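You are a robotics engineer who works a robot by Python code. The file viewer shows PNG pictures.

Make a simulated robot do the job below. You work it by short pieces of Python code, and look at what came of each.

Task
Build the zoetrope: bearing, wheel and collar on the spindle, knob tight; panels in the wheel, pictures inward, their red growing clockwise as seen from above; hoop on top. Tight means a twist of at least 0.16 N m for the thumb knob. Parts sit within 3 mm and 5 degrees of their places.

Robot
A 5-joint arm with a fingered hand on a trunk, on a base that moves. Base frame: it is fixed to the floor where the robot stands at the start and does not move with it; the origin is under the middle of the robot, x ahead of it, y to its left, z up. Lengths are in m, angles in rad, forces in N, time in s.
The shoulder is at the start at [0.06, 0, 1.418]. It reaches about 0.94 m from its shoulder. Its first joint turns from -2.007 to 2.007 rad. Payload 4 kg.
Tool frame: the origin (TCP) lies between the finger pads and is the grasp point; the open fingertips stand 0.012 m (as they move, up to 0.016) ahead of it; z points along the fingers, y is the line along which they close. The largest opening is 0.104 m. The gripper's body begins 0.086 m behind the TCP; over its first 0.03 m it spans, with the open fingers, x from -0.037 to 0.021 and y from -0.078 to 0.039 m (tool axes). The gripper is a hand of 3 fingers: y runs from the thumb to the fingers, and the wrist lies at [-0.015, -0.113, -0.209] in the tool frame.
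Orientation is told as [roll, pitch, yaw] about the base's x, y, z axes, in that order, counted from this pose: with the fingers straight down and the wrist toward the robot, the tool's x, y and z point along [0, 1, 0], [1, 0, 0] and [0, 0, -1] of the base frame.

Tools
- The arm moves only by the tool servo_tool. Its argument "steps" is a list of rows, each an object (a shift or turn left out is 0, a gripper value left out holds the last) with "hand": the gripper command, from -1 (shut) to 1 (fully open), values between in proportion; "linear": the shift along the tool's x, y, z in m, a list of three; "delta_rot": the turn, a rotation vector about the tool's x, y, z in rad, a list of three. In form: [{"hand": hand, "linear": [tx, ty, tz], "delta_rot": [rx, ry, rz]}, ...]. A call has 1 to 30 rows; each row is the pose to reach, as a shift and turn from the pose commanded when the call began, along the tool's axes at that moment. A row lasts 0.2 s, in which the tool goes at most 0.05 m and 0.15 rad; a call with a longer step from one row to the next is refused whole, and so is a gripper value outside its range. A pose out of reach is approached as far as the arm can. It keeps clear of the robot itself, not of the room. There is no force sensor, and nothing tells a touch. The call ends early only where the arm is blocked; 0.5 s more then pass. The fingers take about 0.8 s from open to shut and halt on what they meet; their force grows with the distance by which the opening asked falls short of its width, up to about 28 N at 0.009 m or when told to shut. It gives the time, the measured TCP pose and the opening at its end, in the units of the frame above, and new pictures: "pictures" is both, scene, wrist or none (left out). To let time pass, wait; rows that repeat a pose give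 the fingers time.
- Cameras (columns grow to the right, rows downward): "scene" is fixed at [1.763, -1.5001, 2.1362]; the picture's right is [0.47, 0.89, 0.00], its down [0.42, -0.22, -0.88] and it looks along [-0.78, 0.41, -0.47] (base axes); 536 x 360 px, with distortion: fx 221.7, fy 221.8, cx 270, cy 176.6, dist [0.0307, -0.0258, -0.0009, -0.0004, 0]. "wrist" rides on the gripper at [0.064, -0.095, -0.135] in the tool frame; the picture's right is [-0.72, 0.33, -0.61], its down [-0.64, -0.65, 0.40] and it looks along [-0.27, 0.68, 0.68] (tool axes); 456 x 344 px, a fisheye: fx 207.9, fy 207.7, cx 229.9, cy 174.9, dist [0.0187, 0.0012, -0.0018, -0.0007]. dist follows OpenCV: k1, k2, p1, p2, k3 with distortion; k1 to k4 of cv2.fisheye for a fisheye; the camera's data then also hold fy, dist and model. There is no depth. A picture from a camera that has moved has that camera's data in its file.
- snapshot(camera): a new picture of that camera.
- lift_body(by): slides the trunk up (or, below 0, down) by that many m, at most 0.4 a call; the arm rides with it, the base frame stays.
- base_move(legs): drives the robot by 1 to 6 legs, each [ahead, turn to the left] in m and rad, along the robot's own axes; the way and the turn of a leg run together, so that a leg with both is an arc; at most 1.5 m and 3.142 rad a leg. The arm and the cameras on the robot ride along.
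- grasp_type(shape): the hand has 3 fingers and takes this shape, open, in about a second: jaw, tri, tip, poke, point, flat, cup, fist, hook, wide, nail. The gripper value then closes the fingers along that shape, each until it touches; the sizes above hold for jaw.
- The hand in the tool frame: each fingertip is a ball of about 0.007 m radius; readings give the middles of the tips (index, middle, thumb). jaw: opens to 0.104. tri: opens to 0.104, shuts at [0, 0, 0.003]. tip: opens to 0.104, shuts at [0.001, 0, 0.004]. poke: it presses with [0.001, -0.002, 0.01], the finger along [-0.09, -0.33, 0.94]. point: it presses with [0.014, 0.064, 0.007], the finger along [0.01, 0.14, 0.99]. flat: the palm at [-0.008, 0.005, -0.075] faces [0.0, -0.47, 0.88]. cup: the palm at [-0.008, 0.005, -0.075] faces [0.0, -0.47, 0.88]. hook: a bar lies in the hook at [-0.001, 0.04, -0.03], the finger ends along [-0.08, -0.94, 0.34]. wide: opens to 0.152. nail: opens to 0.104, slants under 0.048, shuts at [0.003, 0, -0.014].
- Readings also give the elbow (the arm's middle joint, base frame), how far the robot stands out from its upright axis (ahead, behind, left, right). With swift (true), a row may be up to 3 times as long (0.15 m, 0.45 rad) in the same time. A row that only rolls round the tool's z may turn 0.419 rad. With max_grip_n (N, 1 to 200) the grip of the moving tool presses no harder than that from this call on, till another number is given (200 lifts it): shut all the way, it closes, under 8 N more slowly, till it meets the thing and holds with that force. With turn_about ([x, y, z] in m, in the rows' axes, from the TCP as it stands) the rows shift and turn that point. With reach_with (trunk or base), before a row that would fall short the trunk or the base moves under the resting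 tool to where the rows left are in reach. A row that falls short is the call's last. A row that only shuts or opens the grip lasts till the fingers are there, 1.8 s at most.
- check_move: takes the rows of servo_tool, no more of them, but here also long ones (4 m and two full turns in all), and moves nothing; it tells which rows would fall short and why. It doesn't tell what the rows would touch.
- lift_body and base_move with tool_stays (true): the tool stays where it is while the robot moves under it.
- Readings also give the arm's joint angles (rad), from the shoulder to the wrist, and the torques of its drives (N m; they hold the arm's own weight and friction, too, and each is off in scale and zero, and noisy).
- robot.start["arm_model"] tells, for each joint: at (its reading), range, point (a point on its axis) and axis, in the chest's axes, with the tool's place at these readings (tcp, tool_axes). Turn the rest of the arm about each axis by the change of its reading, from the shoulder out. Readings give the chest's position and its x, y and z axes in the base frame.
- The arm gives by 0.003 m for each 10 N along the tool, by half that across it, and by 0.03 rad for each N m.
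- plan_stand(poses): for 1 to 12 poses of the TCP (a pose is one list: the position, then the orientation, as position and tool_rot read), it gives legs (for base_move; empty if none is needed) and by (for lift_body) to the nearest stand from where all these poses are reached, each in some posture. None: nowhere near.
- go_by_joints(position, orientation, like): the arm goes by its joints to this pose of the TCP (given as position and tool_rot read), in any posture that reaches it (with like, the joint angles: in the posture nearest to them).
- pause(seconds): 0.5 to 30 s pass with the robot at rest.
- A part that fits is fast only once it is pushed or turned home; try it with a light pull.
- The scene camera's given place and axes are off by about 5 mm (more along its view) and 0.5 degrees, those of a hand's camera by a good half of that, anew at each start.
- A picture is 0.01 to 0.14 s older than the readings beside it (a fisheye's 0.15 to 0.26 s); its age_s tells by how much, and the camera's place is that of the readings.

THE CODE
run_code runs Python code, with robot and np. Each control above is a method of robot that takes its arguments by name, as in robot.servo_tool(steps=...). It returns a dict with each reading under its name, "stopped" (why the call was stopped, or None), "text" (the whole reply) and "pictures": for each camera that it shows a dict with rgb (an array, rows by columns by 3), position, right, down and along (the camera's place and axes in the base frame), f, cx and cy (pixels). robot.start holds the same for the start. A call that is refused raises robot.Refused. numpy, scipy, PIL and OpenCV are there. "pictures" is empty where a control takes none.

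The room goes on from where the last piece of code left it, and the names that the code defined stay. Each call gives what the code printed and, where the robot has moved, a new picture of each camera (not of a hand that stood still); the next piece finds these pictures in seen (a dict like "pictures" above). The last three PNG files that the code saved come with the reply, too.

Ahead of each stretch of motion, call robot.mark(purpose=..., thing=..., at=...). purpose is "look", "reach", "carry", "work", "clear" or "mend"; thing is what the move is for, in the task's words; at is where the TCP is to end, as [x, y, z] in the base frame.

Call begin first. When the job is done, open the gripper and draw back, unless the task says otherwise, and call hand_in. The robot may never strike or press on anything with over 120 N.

Request:
begin()

```text
The code runs in /workdir/runs/start0.
clock: 0.0
position: [0.3093, -0.1383, 0.9554]
tool_rot: [0.051, -0.492, -0.614]
grip_width: 0.1036
shape: jaw
fingertips: [[0.0063, 0.0581, 0.0029], [-0.0103, 0.059, 0.0038], [0.0001, -0.0594, 0.0024]]
joint angles: [0.565, 1.684, 0.0, 2.328, 0.0, -2.011, 0.052]
joint torques: [0.8, -14.17, 0.13, 3.55, -0.01, -1.0, 0.28]
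elbow: [0.3431, -0.1791, 1.3417]
trunk travel left (down, up): [-0.931, 0.059]
robot x, y, heading: [-0.002, -0.0004, 0.002]
stands out: [0.425, 0.286, 0.326, 0.326]
chest position: [-0.0004, -0.0009, 1.4175]
chest axes: [[1.0, 0.0, 0.0], [0.0, 1.0, 0.0], [0.0, 0.0, 1.0]]
at 0 s; pictures: scene, wrist
```

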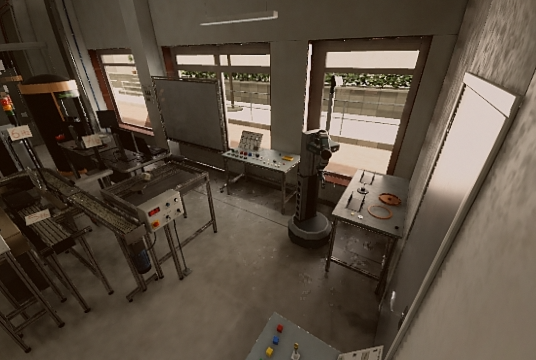

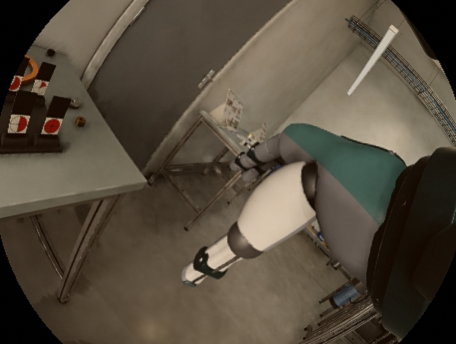

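```python
import numpy as np, cv2, json
from PIL import Image
s=robot.start
for k,v in s.items():
    if k=='pictures':
        for c,p in v.items():
            print(c,{kk:(vv if kk!='rgb' else vv.shape) for kk,vv in p.items()})
    else: print(k,v)
def save(a,name,sc=1,box=None):
    if box: a=a[box[1]:box[3],box[0]:box[2]]
    a=cv2.resize(a,None,fx=sc,fy=sc,interpolation=cv2.INTER_CUBIC)
    Image.fromarray(a).save(name)
save(s['pictures']['scene']['rgb'],'sc.png',8,(290,120,430,290))
save(s['pictures']['wrist']['rgb'],'wr.png',3)
```

```text
stopped None
text clock: 0.0
position: [0.3093, -0.1383, 0.9554]
tool_rot: [0.051, -0.492, -0.614]
grip_width: 0.1036
shape: jaw
fingertips: [[0.0063, 0.0581, 0.0029], [-0.0103, 0.059, 0.0038], [0.0001, -0.0594, 0.0024]]
joint angles: [0.565, 1.684, 0.0, 2.328, 0.0, -2.011, 0.052]
joint torques: [0.8, -14.17, 0.13, 3.55, -0.01, -1.0, 0.28]
elbow: [0.3431, -0.1791, 1.3417]
trunk travel left (down, up): [-0.931, 0.059]
robot x, y, heading: [-0.002, -0.0004, 0.002]
stands out: [0.425, 0.286, 0.326, 0.326]
chest position: [-0.0004, -0.0009, 1.4175]
chest axes: [[1.0, 0.0, 0.0], [0.0, 1.0, 0.0], [0.0, 0.0, 1.0]]
clock 0.0
position [0.3093, -0.1383, 0.9554]
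tool_rot [0.051, -0.492, -0.614]
grip_width 0.1036
shape jaw
fingertips [[0.0063, 0.0581, 0.0029], [-0.0103, 0.059, 0.0038], [0.0001, -0.0594, 0.0024]]
joint angles [0.565, 1.684, 0.0, 2.328, 0.0, -2.011, 0.052]
joint torques [0.8, -14.17, 0.13, 3.55, -0.01, -1.0, 0.28]
elbow [0.3431, -0.1791, 1.3417]
trunk travel left (down, up) [-0.931, 0.059]
robot x, y, heading [-0.002, -0.0004, 0.002]
stands out [0.425, 0.286, 0.326, 0.326]
chest position [-0.0004, -0.0009, 1.4175]
chest axes [[1.0, 0.0, 0.0], [0.0, 1.0, 0.0], [0.0, 0.0, 1.0]]
scene {'position': array([ 1.763 , -1.5001,  2.1362]), 'right': array([0.4653, 0.8852, 0.    ]), 'down': array([ 0.4199, -0.2207, -0.8803]), 'along': array([-0.7792,  0.4096, -0.4744]), 'f': 221.7, 'cx': 270.0, 'cy': 176.6, 'fy': 221.8, 'dist': array([ 0.0307, -0.0258, -0.0009, -0.0004,  0.    ]), 'model': 'radial', 'age_s': 0.116, 'rgb': (360, 536, 3)}
wrist {'position': array([ 0.2205, -0.0056,  1.0331]), 'right': array([-0.418 , -0.6231,  0.661 ]), 'down': array([-0.6575, -0.2947, -0.6935]), 'along': array([ 0.6269, -0.7245, -0.2866]), 'f': 207.9, 'cx': 229.9, 'cy': 174.9, 'fy': 207.7, 'dist': array([ 0.0187,  0.0012, -0.0018, -0.0007]), 'model': 'fisheye', 'age_s': 0.183, 'rgb': (344, 456, 3)}
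arm_model {'at': [0.56514, 1.68459, 0.0, 2.32827, 0.0, -2.0101, 0.05149], 'range': [[-1.95477, 1.95477], [-0.31416, 2.70526], [0.0, 0.0], [0.03491, 2.56563], [0.0, 0.0], [-2.00713, 2.00713], [-3.00197, 3.00197]], 'point': [[0.06, 0.0, -0.0999], [0.06, 0.0, 0.0001], [0.1454, -0.0542, -0.0115], [0.3411, -0.1783, -0.0756], [0.2881, -0.1447, -0.1773], [0.1323, -0.0459, -0.3325], [0.186, -0.0799, -0.3618]], 'axis': [[0.0, 0.0, -1.0], [0.5355, 0.8445, 0.0], [0.0, 0.0, 0.0], [0.5355, 0.8445, 0.0], [0.0, 0.0, 0.0], [0.5355, 0.8445, 0.0], [0.7669, -0.4863, -0.4188]], 'slides': [False, False, False, False, False, False, False], 'tcp': [0.3097, -0.1383, -0.4624], 'tool_axes': [[0.553, 0.8319, 0.0468], [0.7216, -0.5063, 0.4722], [0.4165, -0.2274, -0.8802]]}
at 0 s; pictures: sc.png, wr.png
```

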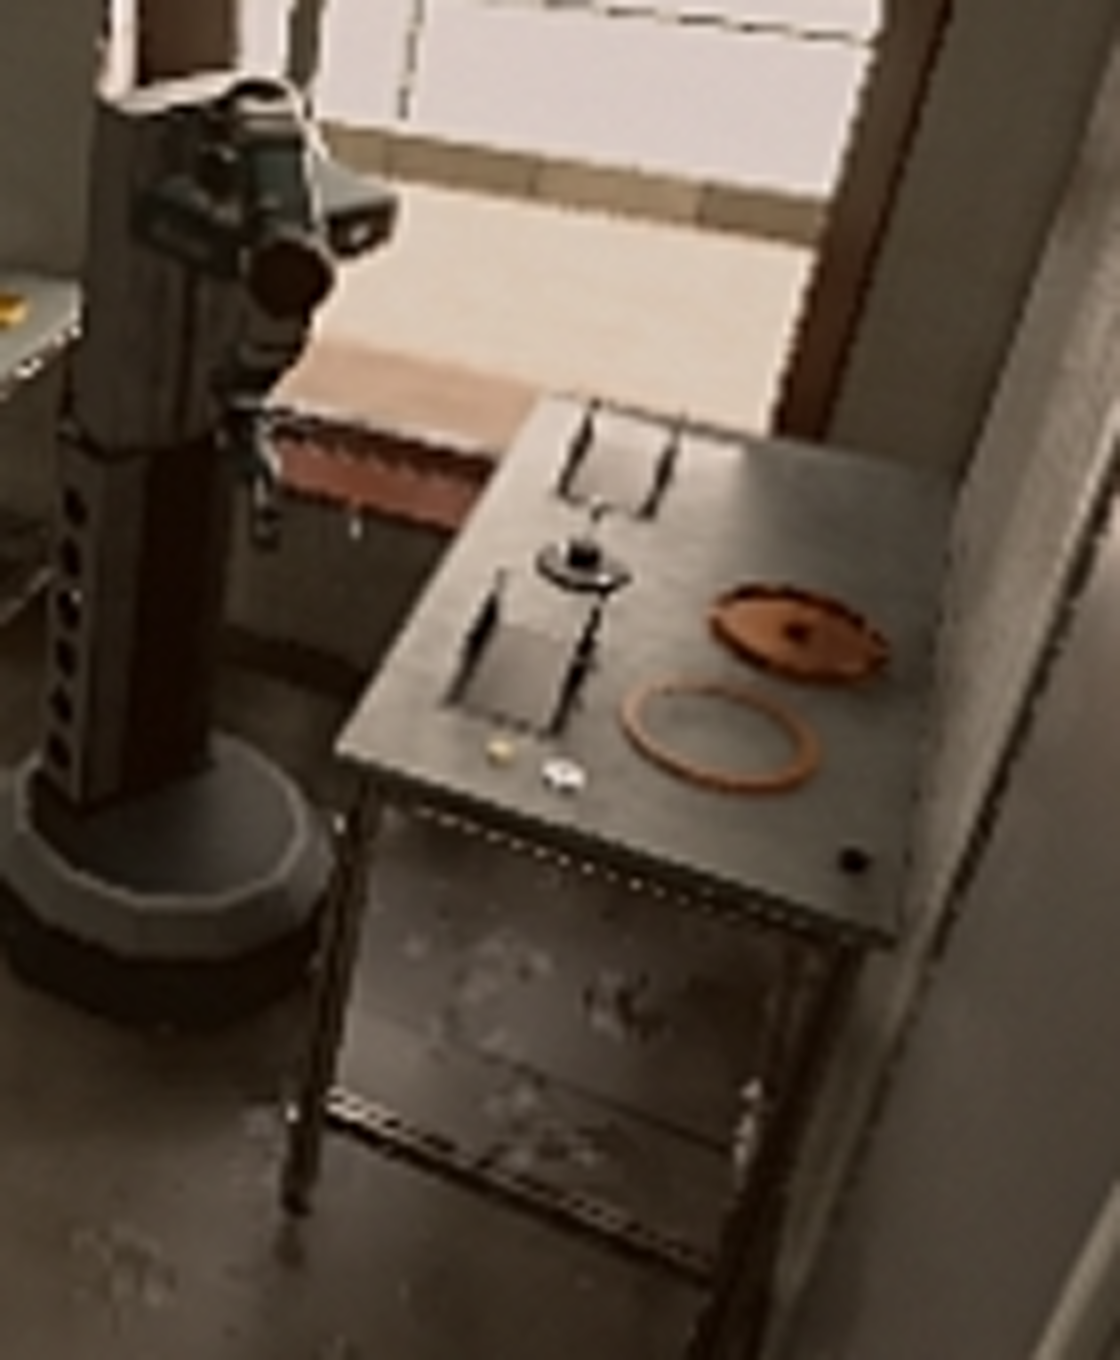

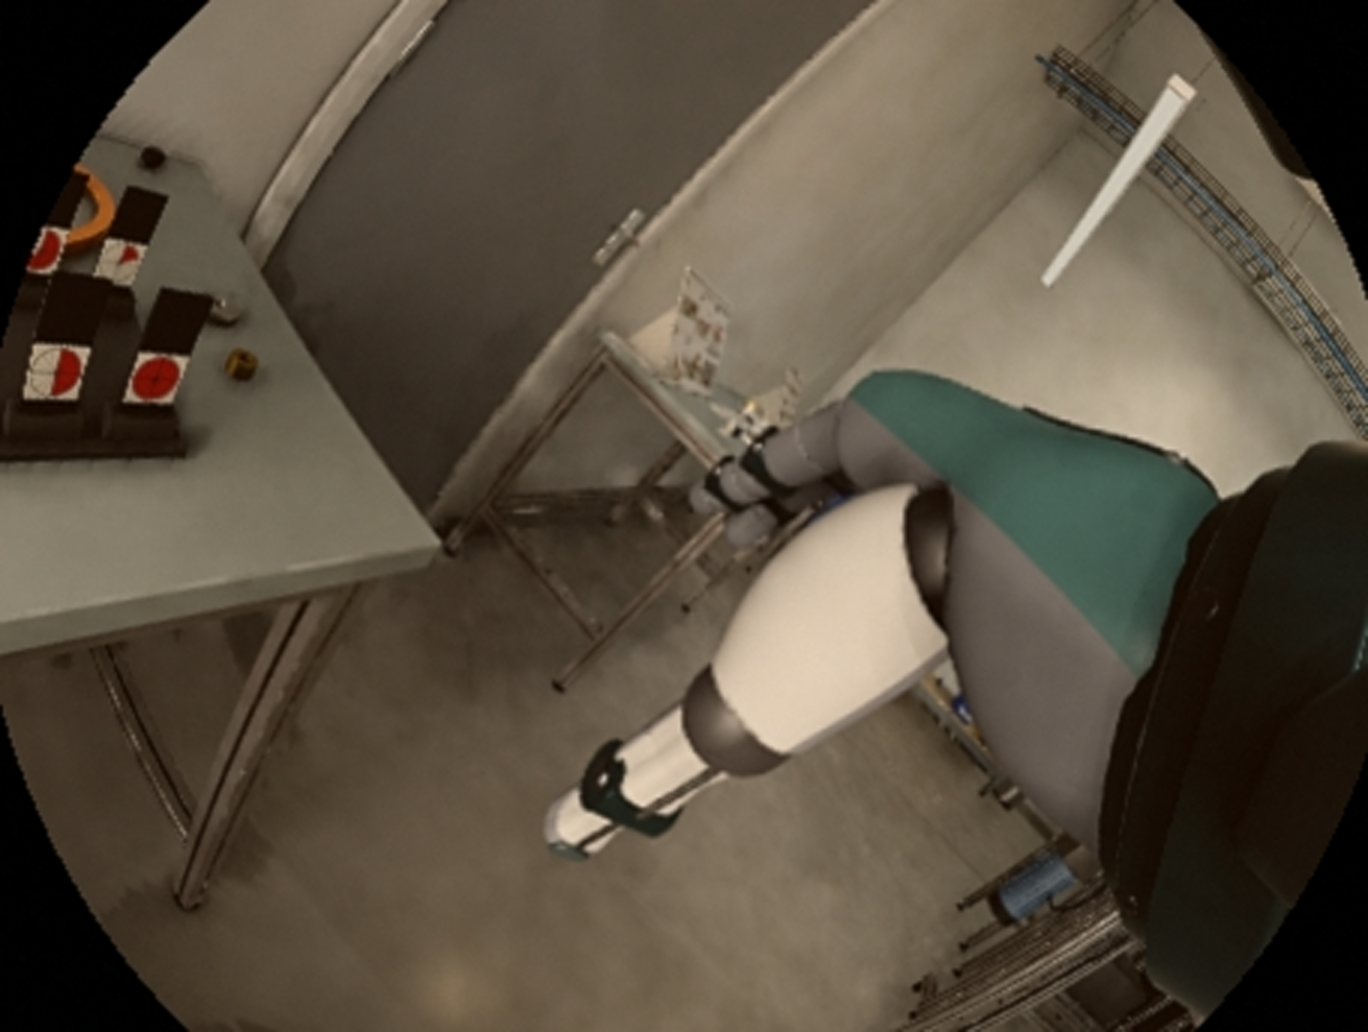

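```python
from scipy.spatial.transform import Rotation as Rot
from scipy.optimize import least_squares
np.set_printoptions(precision=4,suppress=True,linewidth=160)
def camR(c): return np.array([c['right'],c['down'],c['along']])
def Kd(c): return np.array([[c['f'],0,c['cx']],[0,c['fy'],c['cy']],[0,0,1.]]),np.array(c['dist'],float)
def ray(c,uv):
    uv=np.atleast_2d(np.array(uv,float)); K,d=Kd(c)
    if c['model']=='fisheye':
        x=(uv[:,0]-c['cx'])/c['f']; y=(uv[:,1]-c['cy'])/c['fy']; td=np.hypot(x,y); t=td.copy()
        for _ in range(20): t=td/(1+d[0]*t**2+d[1]*t**4+d[2]*t**6+d[3]*t**8)
        s_=np.sin(t)/np.maximum(td,1e-9); v=np.c_[x*s_,y*s_,np.cos(t)]
    else:
        p=cv2.undistortPoints(uv.reshape(-1,1,2),K,d).reshape(-1,2); v=np.c_[p,np.ones(len(p))]; v/=np.linalg.norm(v,axis=1)[:,None]
    v=v@camR(c); return v[0] if len(v)==1 else v
def proj(c,P):
    P=np.atleast_2d(np.array(P,float)); q=(P-c['position'])@camR(c).T; K,d=Kd(c)
    if c['model']=='fisheye':
        r=np.hypot(q[:,0],q[:,1]); t=np.arctan2(r,q[:,2]); td=t*(1+d[0]*t**2+d[1]*t**4+d[2]*t**6+d[3]*t**8)
        u=np.c_[c['cx']+c['f']*td*q[:,0]/np.maximum(r,1e-12),c['cy']+c['fy']*td*q[:,1]/np.maximum(r,1e-12)]
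    else:
        u=cv2.projectPoints(q,np.zeros(3),np.zeros(3),K,d)[0].reshape(-1,2)
    return u[0] if len(u)==1 else u
def onz(c,uv,z):
    v=np.atleast_2d(ray(c,uv)); P=c['position']+v*((z-c['position'][2])/v[:,2])[:,None]
    return P[0] if len(P)==1 else P
def tri(obs):
    A=np.zeros((3,3));b=np.zeros(3)
    for c,uv in obs:
        v=ray(c,uv);M=np.eye(3)-np.outer(v,v);A+=M;b+=M@c['position']
    P=np.linalg.solve(A,b); return P,[np.round(proj(c,P)-uv,1) for c,uv in obs]
S0=s['pictures']['scene'];W0=s['pictures']['wrist']
def zs(x,y): return (290+(x+.5)/8-.5,120+(y+.5)/8-.5)
def zw(x,y): return ((x+.5)/3-.5,(y+.5)/3-.5)
print('corner',tri([(S0,zs(338,748)),(W0,zw(440,543))]))
print('brass',tri([(S0,zs(498,750)),(W0,zw(240,364))]))
print('bearing',tri([(S0,zs(562,775)),(W0,zw(224,310))]))
print('knob',tri([(S0,zs(853,860)),(W0,zw(152,157))]))
```

```text
corner (array([ 0.5189, -0.1791,  0.8127]), [array([-0.5,  0. ]), array([-1.4, -1.7])])
brass (array([ 0.6204, -0.0253,  0.8211]), [array([-0.5,  0.3]), array([-1.1, -2.6])])
bearing (array([0.69  , 0.0023, 0.8208]), [array([-0.7,  0.5]), array([-1.1, -3.2])])
knob (array([0.946 , 0.1616, 0.8238]), [array([-0.7,  0.8]), array([-0.4, -2.6])])
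at 0 s; pictures: none, as the robot has not moved
```

```python
zt=0.812
for n,p,z in [('c near R',(338,748),zt),('c near L',(545,395),zt),('c far L',(955,465),zt),('c far R',(895,935),zt),('spindle base',(583,567),zt+.01),('wheel',(798,634),zt+.015),('hoop',(720,738),zt+.005),('knob',(853,860),zt+.01),('brass',(498,750),zt+.01),('bearing',(562,775),zt+.005),
  ('rack1 a',(447,703),zt),('rack1 b',(555,735),zt),('rack1 c',(600,640),zt),('rack1 d',(490,612),zt),('rack2 a',(560,495),zt),('rack2 b',(652,520),zt),('rack2 c',(680,450),zt),('rack2 d',(590,430),zt),('wheel l',(710,615),zt+.01),('wheel r',(888,655),zt+.01),('hoop l',(622,718),zt),('hoop r',(820,755),zt)]:
    print(n,onz(S0,zs(*p),z))
print(proj(S0,[[0,0,0],[0.3093,-0.1383,0.9554]]))
```

```text
c near R [ 0.5201 -0.1742  0.812 ]
c near L [-0.0561  0.7832  0.812 ]
c far L [0.4152 1.1517 0.812 ]
c far R [1.0311 0.1242 0.812 ]
spindle base [0.3729 0.3958 0.822 ]
wheel [0.6258 0.505  0.827 ]
hoop [0.7221 0.241  0.817 ]
knob [0.9414 0.1781 0.822 ]
brass [ 0.6204 -0.0184  0.822 ]
bearing [0.6852 0.0179 0.817 ]
rack1 a [0.513  0.0079 0.812 ]
rack1 b [0.622  0.0761 0.812 ]
rack1 c [0.5022 0.2868 0.812 ]
rack1 d [0.3863 0.2093 0.812 ]
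rack2 a [0.1998 0.5413 0.812 ]
rack2 b [0.3159 0.6022 0.812 ]
rack2 c [0.1839 0.8192 0.812 ]
rack2 d [0.0694 0.7489 0.812 ]
wheel l [0.5374 0.4493 0.822 ]
wheel r [0.7068 0.5721 0.822 ]
hoop l [0.6353 0.1754 0.812 ]
hoop r [0.7957 0.3246 0.812 ]
[[307.5636 236.5037]
 [322.1827 189.2697]]
at 0 s; pictures: none, as the robot has not moved
```

```python
def gam(a,g=0.6): return (255*(a/255.)**g).astype(np.uint8)
save(gam(W0['rgb']),'wr.png',10,(0,40,110,165))
def overlay(c,name,sc,box,curves=[],pts=[],g=0.7,interp=cv2.INTER_CUBIC):
    a=gam(c['rgb'],g)[box[1]:box[3],box[0]:box[2]]
    a=np.ascontiguousarray(cv2.resize(a,None,fx=sc,fy=sc,interpolation=interp))
    T=lambda P:((np.atleast_2d(proj(c,P))-box[:2]+.5)*sc-.5)
    for cu in curves:
        cv2.polylines(a,[np.round(T(cu)*16).astype(np.int32)],False,(0,255,0),1,cv2.LINE_AA,4)
    for p in pts:
        q=T(p)[0]; cv2.drawMarker(a,(int(round(q[0])),int(round(q[1]))),(0,255,255),cv2.MARKER_CROSS,10,1)
    Image.fromarray(a).save(name)
def circ(c,r,n=64):
    t=np.linspace(0,2*np.pi,n+1); return np.array(c)+r*np.c_[np.cos(t),np.sin(t),0*t]
overlay(S0,'sc.png',7,(270,115,420,285),[circ([0,0,0.02],.286),circ([0,0,0.2],.286),np.array([[0,0,0],[0,0,1.5]]),circ([0,0,0.81],.15),np.array([[0,0,.25],[.3,0,.25]])],[[0.06,0,1.418],[0,.326,1.418],[0,-.326,1.418]])
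print('leg',tri([(S0,zs(297,1205)),(W0,zw(188,903))]))
for n,p in [('p1 top L',(162,288)),('p1 top R',(212,295)),('p2 top L',(52,272)),('p2 top R',(112,280))]: print(n,ray(W0,zw(*p)))
```

```text
leg (array([ 0.5401, -0.1397,  0.0107]), [array([-0.5, -0.1]), array([-0.9, -0.9])])
p1 top L [ 0.8982  0.1051 -0.4269]
p1 top R [ 0.9115  0.0309 -0.4102]
p2 top L [ 0.852   0.2663 -0.4507]
p2 top R [ 0.8804  0.1794 -0.439 ]
at 0 s; pictures: wr.png, sc.png
```

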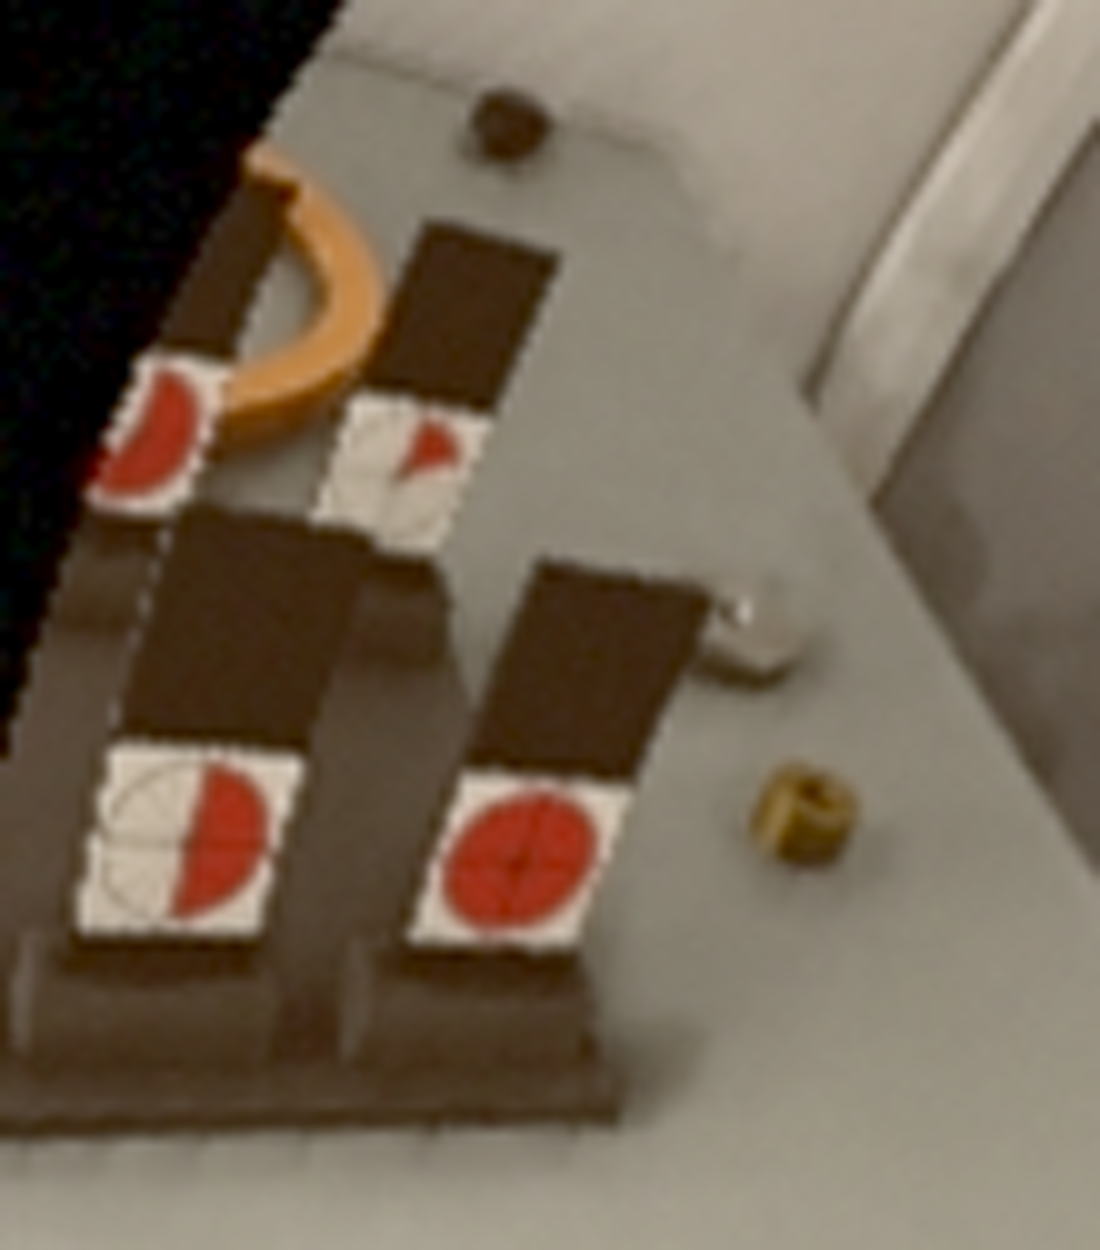

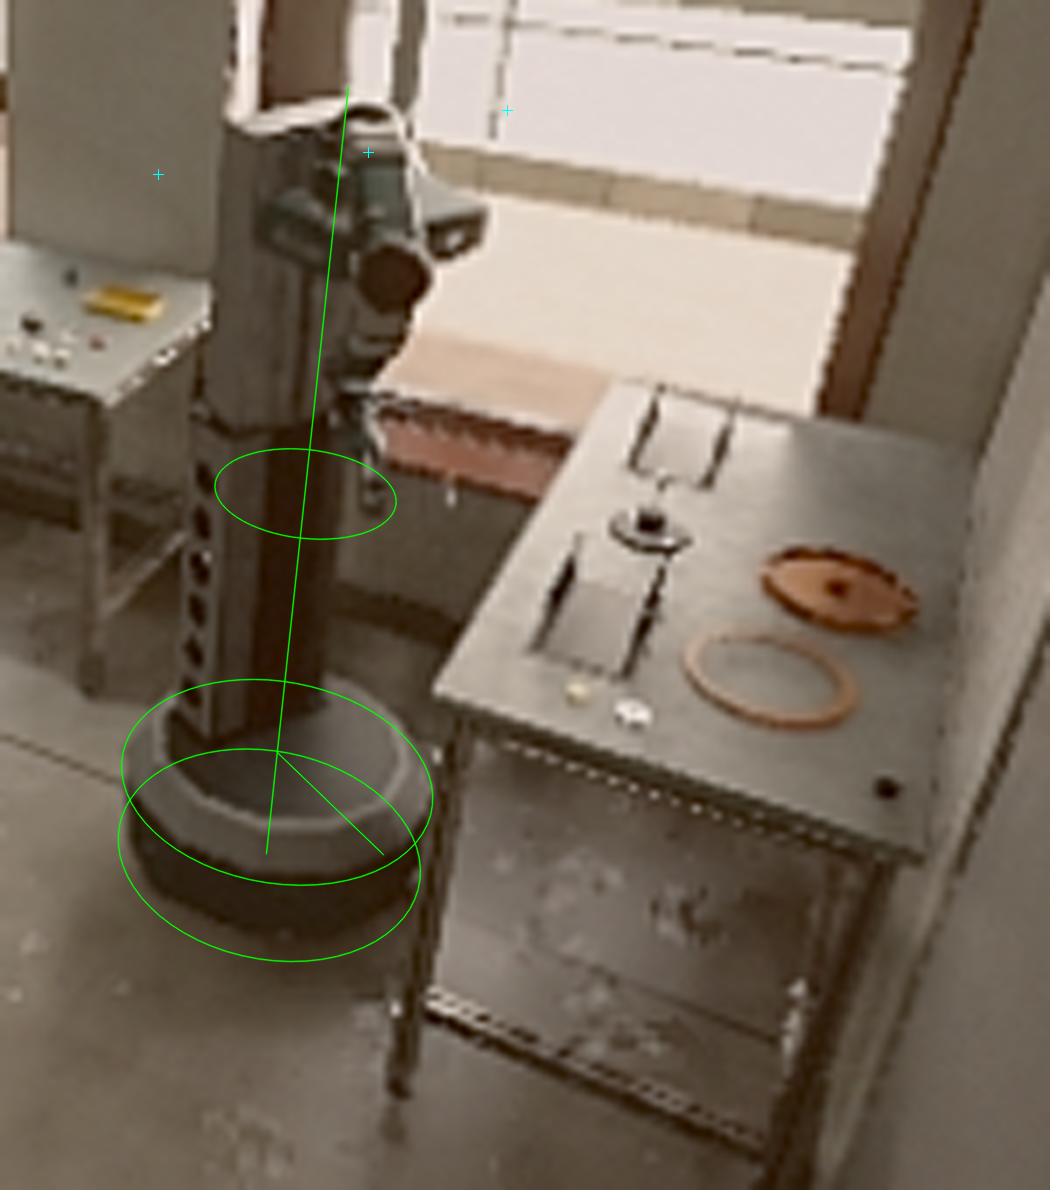

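```python
import time
AM=s['arm_model']
R0=np.array([[0,1,0],[1,0,0],[0,0,-1.]]).T
def rpy2R(r): return Rot.from_euler('xyz',r).as_matrix()@R0
def R2rpy(R): return Rot.from_matrix(R@R0.T).as_euler('xyz')
def rv(v): return Rot.from_rotvec(v).as_matrix()
def Rz(a): return rv([0,0,a])
def Ry(a): return rv([0,a,0])
Rt0=Rot.from_matrix(np.array(AM['tool_axes']).T).as_matrix()
print(rpy2R(s['tool_rot'])-Rt0)
A_T=Rt0.T@np.array(AM['axis'][6]); A_T[0]=0; A_T/=np.linalg.norm(A_T)
W_T=Rt0.T@(np.array(AM['point'][5])-AM['tcp']); print(A_T,W_T)
TILT=np.arctan2(A_T[1],A_T[2]); print(np.degrees(TILT))
def fk(q):
    R=Rt0.copy();p=np.array(AM['tcp'])
    for i in [6,5,3,1,0]:
        ax=np.array(AM['axis'][i]);ax=ax/np.linalg.norm(ax);M=rv(ax*(q[i]-AM['at'][i]));o=np.array(AM['point'][i])
        p=o+M@(p-o);R=M@R
    return p,R
# pose family: az = arm plane azimuth, b = extra pitch (0: tool z straight down; +TILT: roll axis straight down), r = roll joint
def Rarm(az,b,r): return Rz(az)@Ry(b)@R0@rv(A_T*r)
def solve_az(p,b,r,sh):
    az=np.arctan2(p[1]-sh[1],p[0]-sh[0])
    for _ in range(30):
        w=p+Rarm(az,b,r)@W_T; d=w[:2]-sh[:2]
        lat=-np.sin(az)*d[0]+np.cos(az)*d[1]; az+=lat/np.hypot(p[0]-sh[0],p[1]-sh[1])
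    return az
def Rof(p,b,r,sh): return Rarm(solve_az(np.array(p,float),b,r,sh),b,r)
def br_of(R,p,sh):
    w=p+R@W_T; az=np.arctan2(w[1]-sh[1],w[0]-sh[0]); a=Rz(-az)@R@A_T
    b=TILT-np.arctan2(a[0],-a[2]); M=(Rz(az)@Ry(b)@R0).T@R
    return az,b,float(Rot.from_matrix(M).as_rotvec()@A_T),a[1]
def ik(p,R,chest,head=0.,q0=None):
    pl=Rz(-head)@(np.array(p)-chest);Rl=Rz(-head)@R
    def Q(x): return [x[0],x[1],0,x[2],0,x[3],x[4]]
    def f(x):
        pp,RR=fk(Q(x));return np.r_[pp-pl,0.2*Rot.from_matrix(RR@Rl.T).as_rotvec()]
    az,b,r,_=br_of(Rl,pl,np.array([.06,0,0]))
    o=least_squares(f,[-az,1.1,1.5,-0.5,r]);return np.array(Q(o.x)),np.linalg.norm(o.fun)
ST=dict(s)
def shoulder(r=None):
    r=r or ST; return np.array(r['chest position'])+0.06*np.array(r['chest axes'][0])
print(br_of(rpy2R(s['tool_rot']),np.array(s['position']),shoulder()))
for cz in [1.25,1.2,1.15]:
  ch=np.array([.13,0,cz]);sh=ch+[.06,0,0]
  for n,p in [('bearing',[.687,.012,.82]),('collar',[.62,-.02,.825]),('knob',[.943,.17,.825]),('wheel',[.626,.505,.83]),('spindle',[.373,.396,.86]),('spindle hi',[.373,.396,1.0]),('panel',[.5,.03,.88])]:
    q,e=ik(p,Rof(p,0,0,sh),ch);print(cz,n,q,round(e,4))
```

```text
[[ 0.0027 -0.0012 -0.0015]
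 [-0.0017 -0.0015 -0.0028]
 [-0.0019  0.0002 -0.    ]]
[0.     0.6018 0.7986] [-0.0152 -0.1134 -0.2092]
37.00044237967508
(np.float64(-0.5463900110617246), np.float64(-0.49290952597218085), 0.05902752430287673, np.float64(-0.02067047003893005))
1.25 bearing [ 0.0063  1.0727  0.      1.9834  0.     -0.5605  0.    ] 0.0
1.25 collar [ 0.0816  1.0364  0.      2.1943  0.     -0.735   0.    ] 0.0
1.25 knob [-0.2024  1.6543  0.      0.4565  0.      0.3848 -0.    ] 0.0
1.25 wheel [-0.8359  1.254   0.      1.3296  0.     -0.0879 -0.    ] 0.0
1.25 spindle [-1.1032  0.9245  0.      2.2404  0.     -0.6692  0.    ] 0.0
1.25 spindle hi [-1.1032  0.459   0.      2.3882  0.     -0.3516  0.    ] 0.0
1.25 panel [-0.0479  0.8911  0.      2.6101  0.     -1.0056  0.    ] 0.0
1.2 bearing [ 0.0063  0.9256  0.      2.0663  0.     -0.4962  0.    ] 0.0
1.2 collar [ 0.0816  0.8736  0.      2.2815  0.     -0.6594  0.    ] 0.0
1.2 knob [-0.2024  1.4687  0.      0.6827  0.      0.3443 -0.    ] 0.0
1.2 wheel [-0.8359  1.1299  0.      1.413   0.     -0.0472 -0.    ] 0.0
1.2 spindle [-1.1032  0.7595  0.      2.313   0.     -0.5769  0.    ] 0.0
1.2 spindle hi [-1.1032  0.3003  0.      2.3962  0.     -0.2008  0.    ] 0.0
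1.2 panel [-0.0479  0.668   0.      2.6965  0.     -0.8688  0.    ] 0.0
1.15 bearing [ 0.0063  0.7783  0.      2.1293  0.     -0.4119  0.    ] 0.0
1.15 collar [ 0.0816  0.7054  0.      2.3486  0.     -0.5583  0.    ] 0.0
1.15 knob [-0.2024  1.337   0.      0.7981  0.      0.3605 -0.    ] 0.0
1.15 wheel [-0.8359  1.0141  0.      1.4723  0.      0.0093 -0.    ] 0.0
1.15 spindle [-1.1032  0.5919  0.      2.3641  0.     -0.4603  0.    ] 0.0
1.15 spindle hi [-1.1032  0.1566  0.      2.3791  0.     -0.0401  0.    ] 0.0
1.15 panel [-0.0479  0.4188  0.      2.7563  0.     -0.6795  0.    ] 0.0
at 0 s; pictures: none, as the robot has not moved
```

```python
LOG=[]   # wrist pictures with their readings
def upd(r):
    global ST
    ST=dict(ST);ST.update({k:v for k,v in r.items() if k!='pictures'})
    if r.get('stopped'): print('STOPPED',r['stopped'])
    return r
def cur(): return np.array(ST['position'],float),rpy2R(ST['tool_rot'])
def snap(tag=''):
    time.sleep(0.35)
    r=robot.snapshot(camera='wrist'); upd(r); c=dict(r['pictures']['wrist']); c['p'],c['R']=cur(); c['tag']=tag; c['tips']=np.array(ST['fingertips']); c['q']=ST['joint angles']; c['gw']=ST['grip_width']
    LOG.append(c); print('pic',len(LOG)-1,tag,c['p'],np.round(R2rpy(c['R']),3),c['gw']); return c
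def rows_from(poses,hands=None):
    p0,Rr=cur(); rows=[]
    for i,(p,R) in enumerate(poses):
        d={'linear':[float(x) for x in Rr.T@(p-p0)],'delta_rot':[float(x) for x in Rot.from_matrix(Rr.T@R).as_rotvec()]}
        if hands is not None and hands[i] is not None: d['hand']=float(hands[i])
        rows.append(d)
    return rows
def plan(wps,vmax=0.045,wmax=0.13,blend=0.04,acc=0.02,vend=None):
    # wps: list of (p,b,r); rounded polyline in (p,b,r), eased in and out
    sh=shoulder();p0,Rr=cur();az,b0,r0,_=br_of(Rr,p0,sh); r0=ST['joint angles'][6]
    X=[np.r_[p0,b0,r0]]+[np.r_[w[0],w[1],w[2]] for w in wps]
    ln=lambda d:max(np.linalg.norm(d[:3]),np.linalg.norm(d[3:])*0.3,1e-6)
    D=[X[0]]
    for i in range(1,len(X)):
        if i<len(X)-1:
            a,bb=X[i]-X[i-1],X[i+1]-X[i]; A=X[i]-a*min(0.5,blend/ln(a)); B=X[i]+bb*min(0.5,blend/ln(bb))
            D+=list(np.linspace(D[-1],A,30)[1:]); D+=[(1-t)**2*A+2*t*(1-t)*X[i]+t*t*B for t in np.linspace(0,1,20)[1:]]
        else: D+=list(np.linspace(D[-1],X[i],30)[1:])
    D=np.array(D); Rs=[Rof(d[:3],d[3],d[4],sh) for d in D]
    ds=[max(np.linalg.norm(D[i+1,:3]-D[i,:3]),Rot.from_matrix(Rs[i].T@Rs[i+1]).magnitude()*vmax/wmax)+1e-9 for i in range(len(D)-1)]
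    S=np.r_[0,np.cumsum(ds)];L=S[-1]
    for n in range(1,200):
        v=np.array([min(vmax,acc*(k+0.75),(vend or acc*0.6)+acc*(n-1-k)*0.8) for k in range(n)])
        if v.sum()>=L: break
    ss=np.cumsum(v)*L/v.sum()
    dl=Rot.from_matrix(Rs[0].T@Rr).as_rotvec(); out=[]
    for t in ss:
        d=np.array([np.interp(t,S,D[:,k]) for k in range(5)])
        out.append((d[:3],Rof(d[:3],d[3],d[4],sh)@rv(dl*(1-t/L))))
    return out
def hcmd(w): return float(np.clip(2*w/0.104-1,-1,1))
def run(poses,hand=None,hands=None,**kw):
    if hands is None: hands=[hand]*len(poses)
    while poses:
        r=upd(robot.servo_tool(steps=rows_from(poses[:30],hands[:30]),**kw))
        if r.get('stopped'): print(r['text']);break
        last=poses[:30][-1];poses=poses[30:];hands=hands[30:]
    p,R=cur();print('at',p,'err mm',np.round((p-last[0])*1e3,1) if not r.get('stopped') else '', 'rot err',np.round(Rot.from_matrix(R@last[1].T).as_rotvec(),3) if not r.get('stopped') else '','grip',ST['grip_width'],'t',ST['clock'])
    return r
def go(wps,hand=None,kw={},**k): return run(plan(wps,**k),hand=hand,**kw)
def show(c,name='w.png',sc=3,box=None,g=0.7,curves=[],pts=[]): overlay(c,name,sc,np.array(box or (0,0,456,344)),curves,pts,g)
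c=dict(W0);c['p'],c['R']=cur();c['tag']='start';c['tips']=np.array(s['fingertips']);c['q']=s['joint angles'];c['gw']=s['grip_width'];LOG.append(c)
robot.mark(purpose='reach',thing='bearing',at=[0.687,0.012,0.82])
r=upd(robot.base_move(legs=[[0.13,0]]));print(r['text'])
ps=plan([([0.53,-0.02,1.10],0,0)]);print(len(ps))
print(robot.check_move(steps=rows_from(ps))['text'])
```

```text
clock: 1.6
position: [0.4398, -0.1385, 0.9557]
tool_rot: [0.054, -0.49, -0.61]
grip_width: 0.1036
shape: jaw
fingertips: [[0.0063, 0.0581, 0.0029], [-0.0103, 0.059, 0.0038], [0.0001, -0.0594, 0.0024]]
joint angles: [0.565, 1.684, 0.0, 2.328, 0.0, -2.011, 0.052]
joint torques: [0.57, -13.69, -0.13, 3.37, 0.02, -0.88, 0.24]
elbow: [0.4712, -0.1753, 1.3444]
trunk travel left (down, up): [-0.931, 0.059]
robot x, y, heading: [0.1286, -0.0025, -0.001]
stands out: [0.427, 0.286, 0.326, 0.326]
chest position: [0.1318, 0.0005, 1.4179]
chest axes: [[1.0, 0.0, -0.0012], [0.0, 1.0, 0.0], [0.0012, 0.0, 1.0]]
8
would fall short: row 4, 5, 6, 7, 8 (row 4: joint 3 at its end (1 is at the shoulder); short by 0.021 m and 0.07 rad; the last pose is in reach with the trunk moved by 0.05 m; with reach_with the robot looks for a place from which the rows are in reach)
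fingertips at the last pose, as now bent (base frame): [[0.588, -0.02, 1.097], [0.587, -0.037, 1.096], [0.471, -0.013, 1.098]]
at 2 s; pictures: scene, wrist
```

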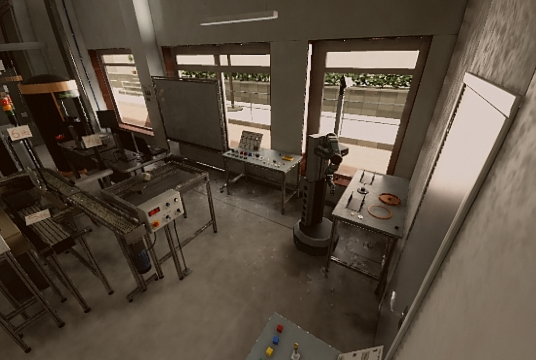

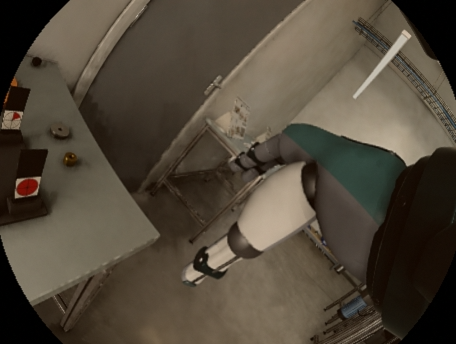

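```python
def chk(ps):
    t=robot.check_move(steps=rows_from(ps[:30]))['text']; ok='would fall short' not in t
    if not ok: print(t)
    return ok
snap('after base')
ps=plan([([0.56,0.0,1.04],0,0)])
if chk(ps):
    run(ps);c=snap('way1');show(c)
```

```text
pic 1 after base [ 0.4398 -0.1385  0.9557] [ 0.054 -0.49  -0.61 ] 0.1036
at [ 0.5607 -0.0009  1.0396] err mm [ 0.7 -0.9 -0.4] rot err [-0.002  0.002  0.002] grip 0.1038 t 3.7
pic 2 way1 [ 0.5607 -0.0009  1.0396] [-0.002  0.002 -0.041] 0.1038
at 4 s; pictures: scene, wrist, w.png
```

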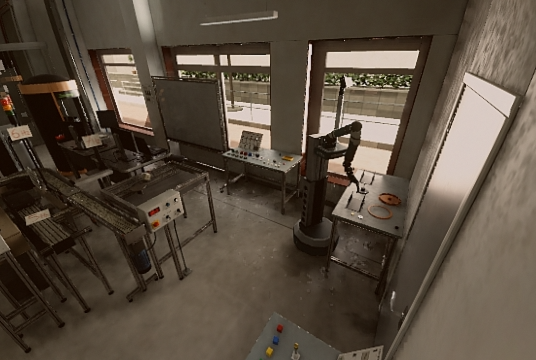

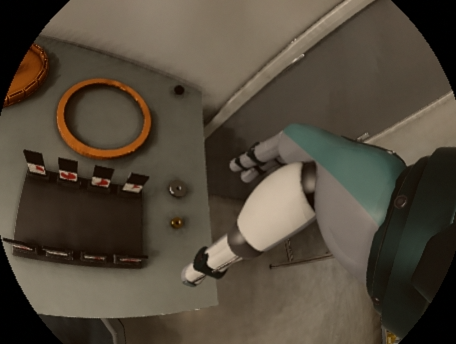

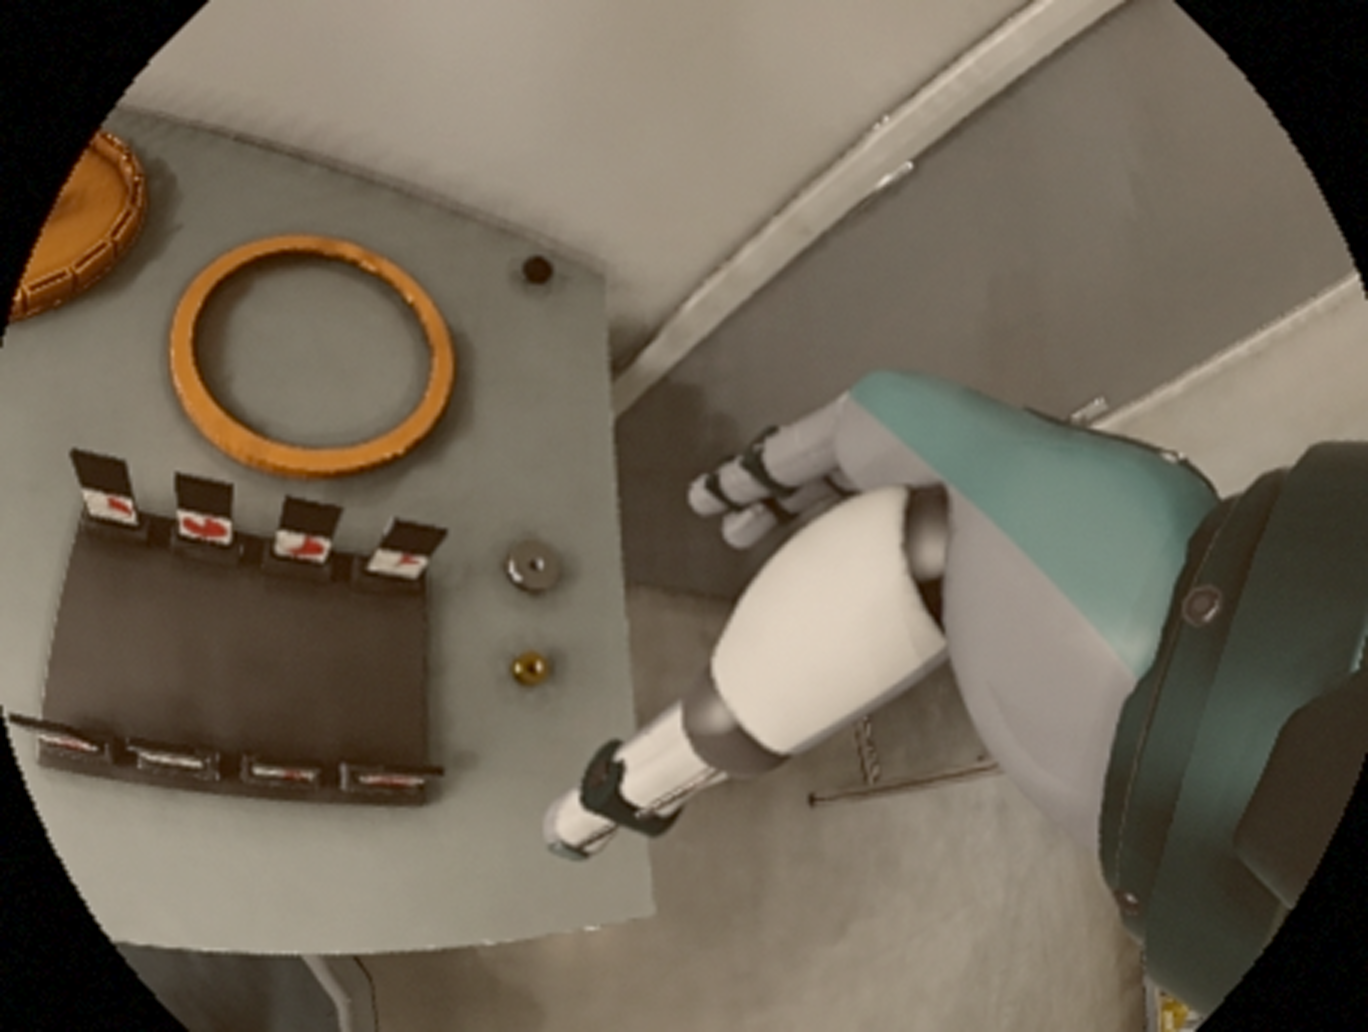

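```python
def avg(c,n=6):
    A=[c['rgb'].astype(float)]
    for _ in range(n-1): A.append(robot.snapshot(camera='wrist')['pictures']['wrist']['rgb'].astype(float))
    print('frame diff',np.abs(A[1]-A[0]).mean()); c['f32']=np.mean(A,0); c['rgb']=np.round(c['f32']).astype(np.uint8)
avg(c)
show(c,'a.png',8,(0,135,165,280))
show(c,'b.png',14,(155,165,200,240))
show(c,'c.png',6,(0,25,210,170))
print(c['position'],c['p']+c['R']@[0.064,-0.095,-0.135]); print(camR(c)@c['R'])
```

```text
frame diff 1.6686684006527948
[0.4672 0.0687 1.1746] [0.4687 0.0672 1.1747]
[[-0.7196  0.3243 -0.6141]
 [-0.6405 -0.6516  0.4065]
 [-0.2683  0.686   0.6764]]
at 4 s; pictures: a.png, b.png, c.png
```

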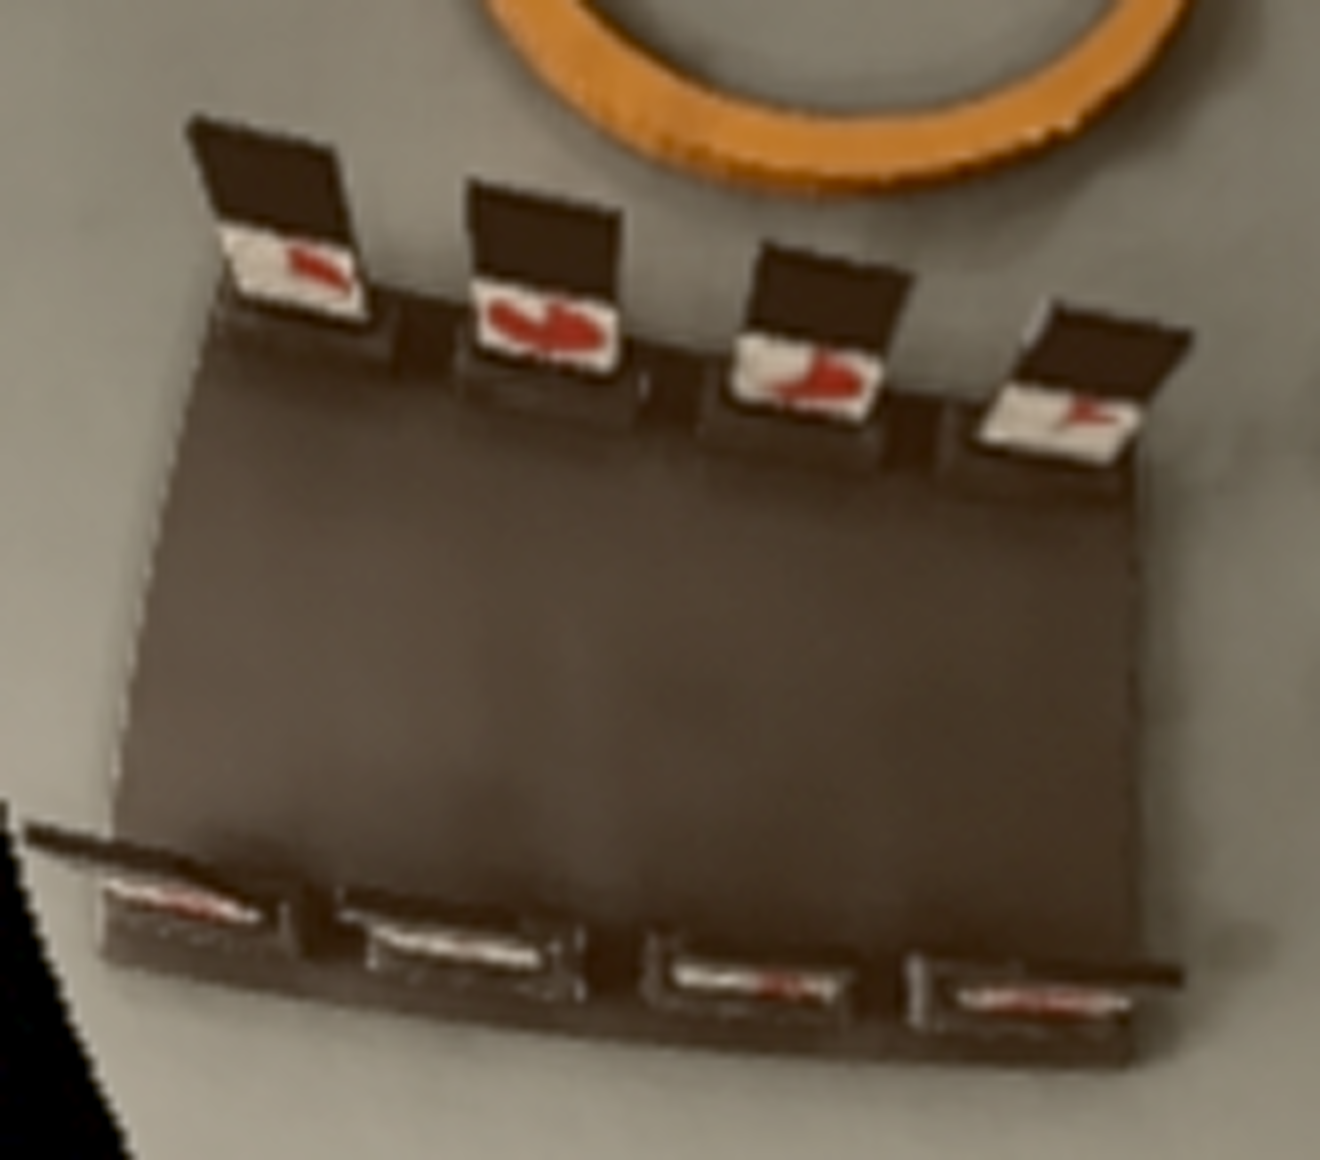

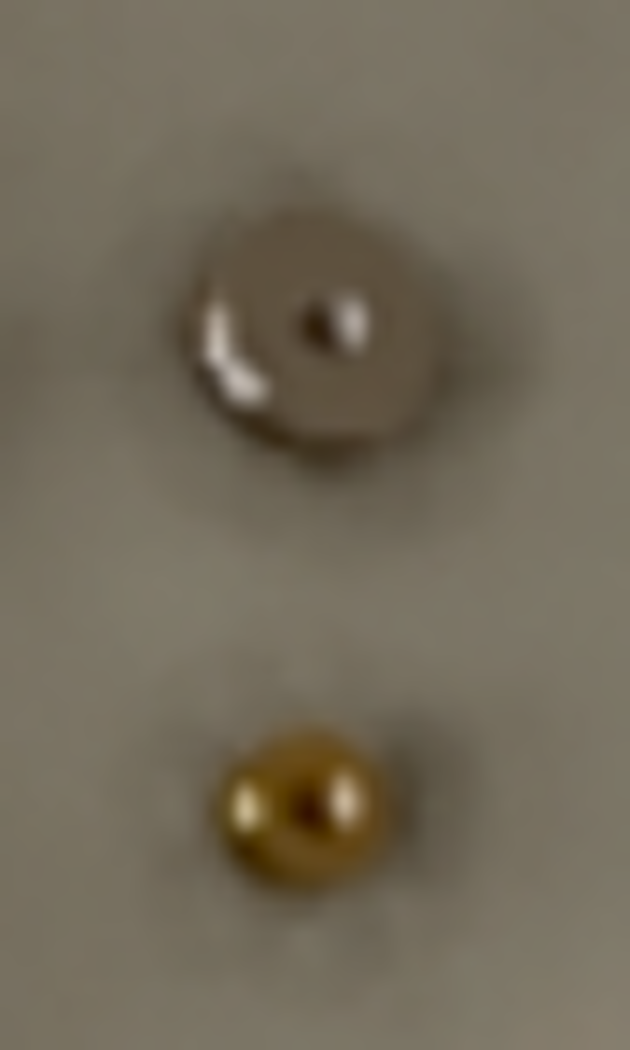

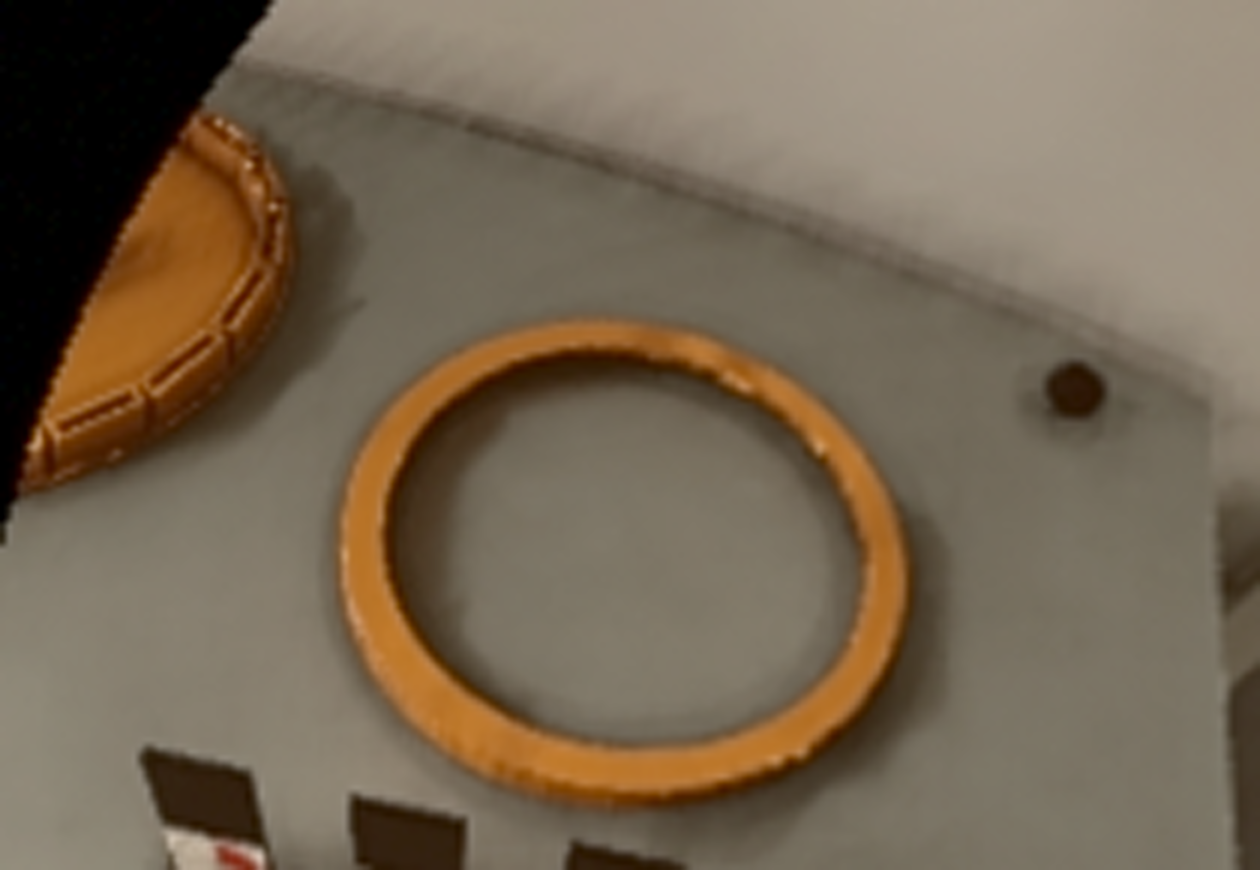

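```python
for c in LOG: print(c['R'].T@(c['position']-c['p']),(camR(c)@c['R']).ravel())
show(LOG[1],'a.png',9,(0,45,100,235))
```

```text
[ 0.0643 -0.0947 -0.1358] [-0.7199  0.3275 -0.6119 -0.6412 -0.6516  0.4054 -0.266   0.6841  0.6792]
[ 0.0649 -0.0945 -0.1344] [-0.7181  0.3242 -0.616  -0.6408 -0.6533  0.4032 -0.2716  0.6843  0.6767]
[ 0.0654 -0.0965 -0.1349] [-0.7196  0.3243 -0.6141 -0.6405 -0.6516  0.4065 -0.2683  0.686   0.6764]
at 4 s; pictures: a.png
```

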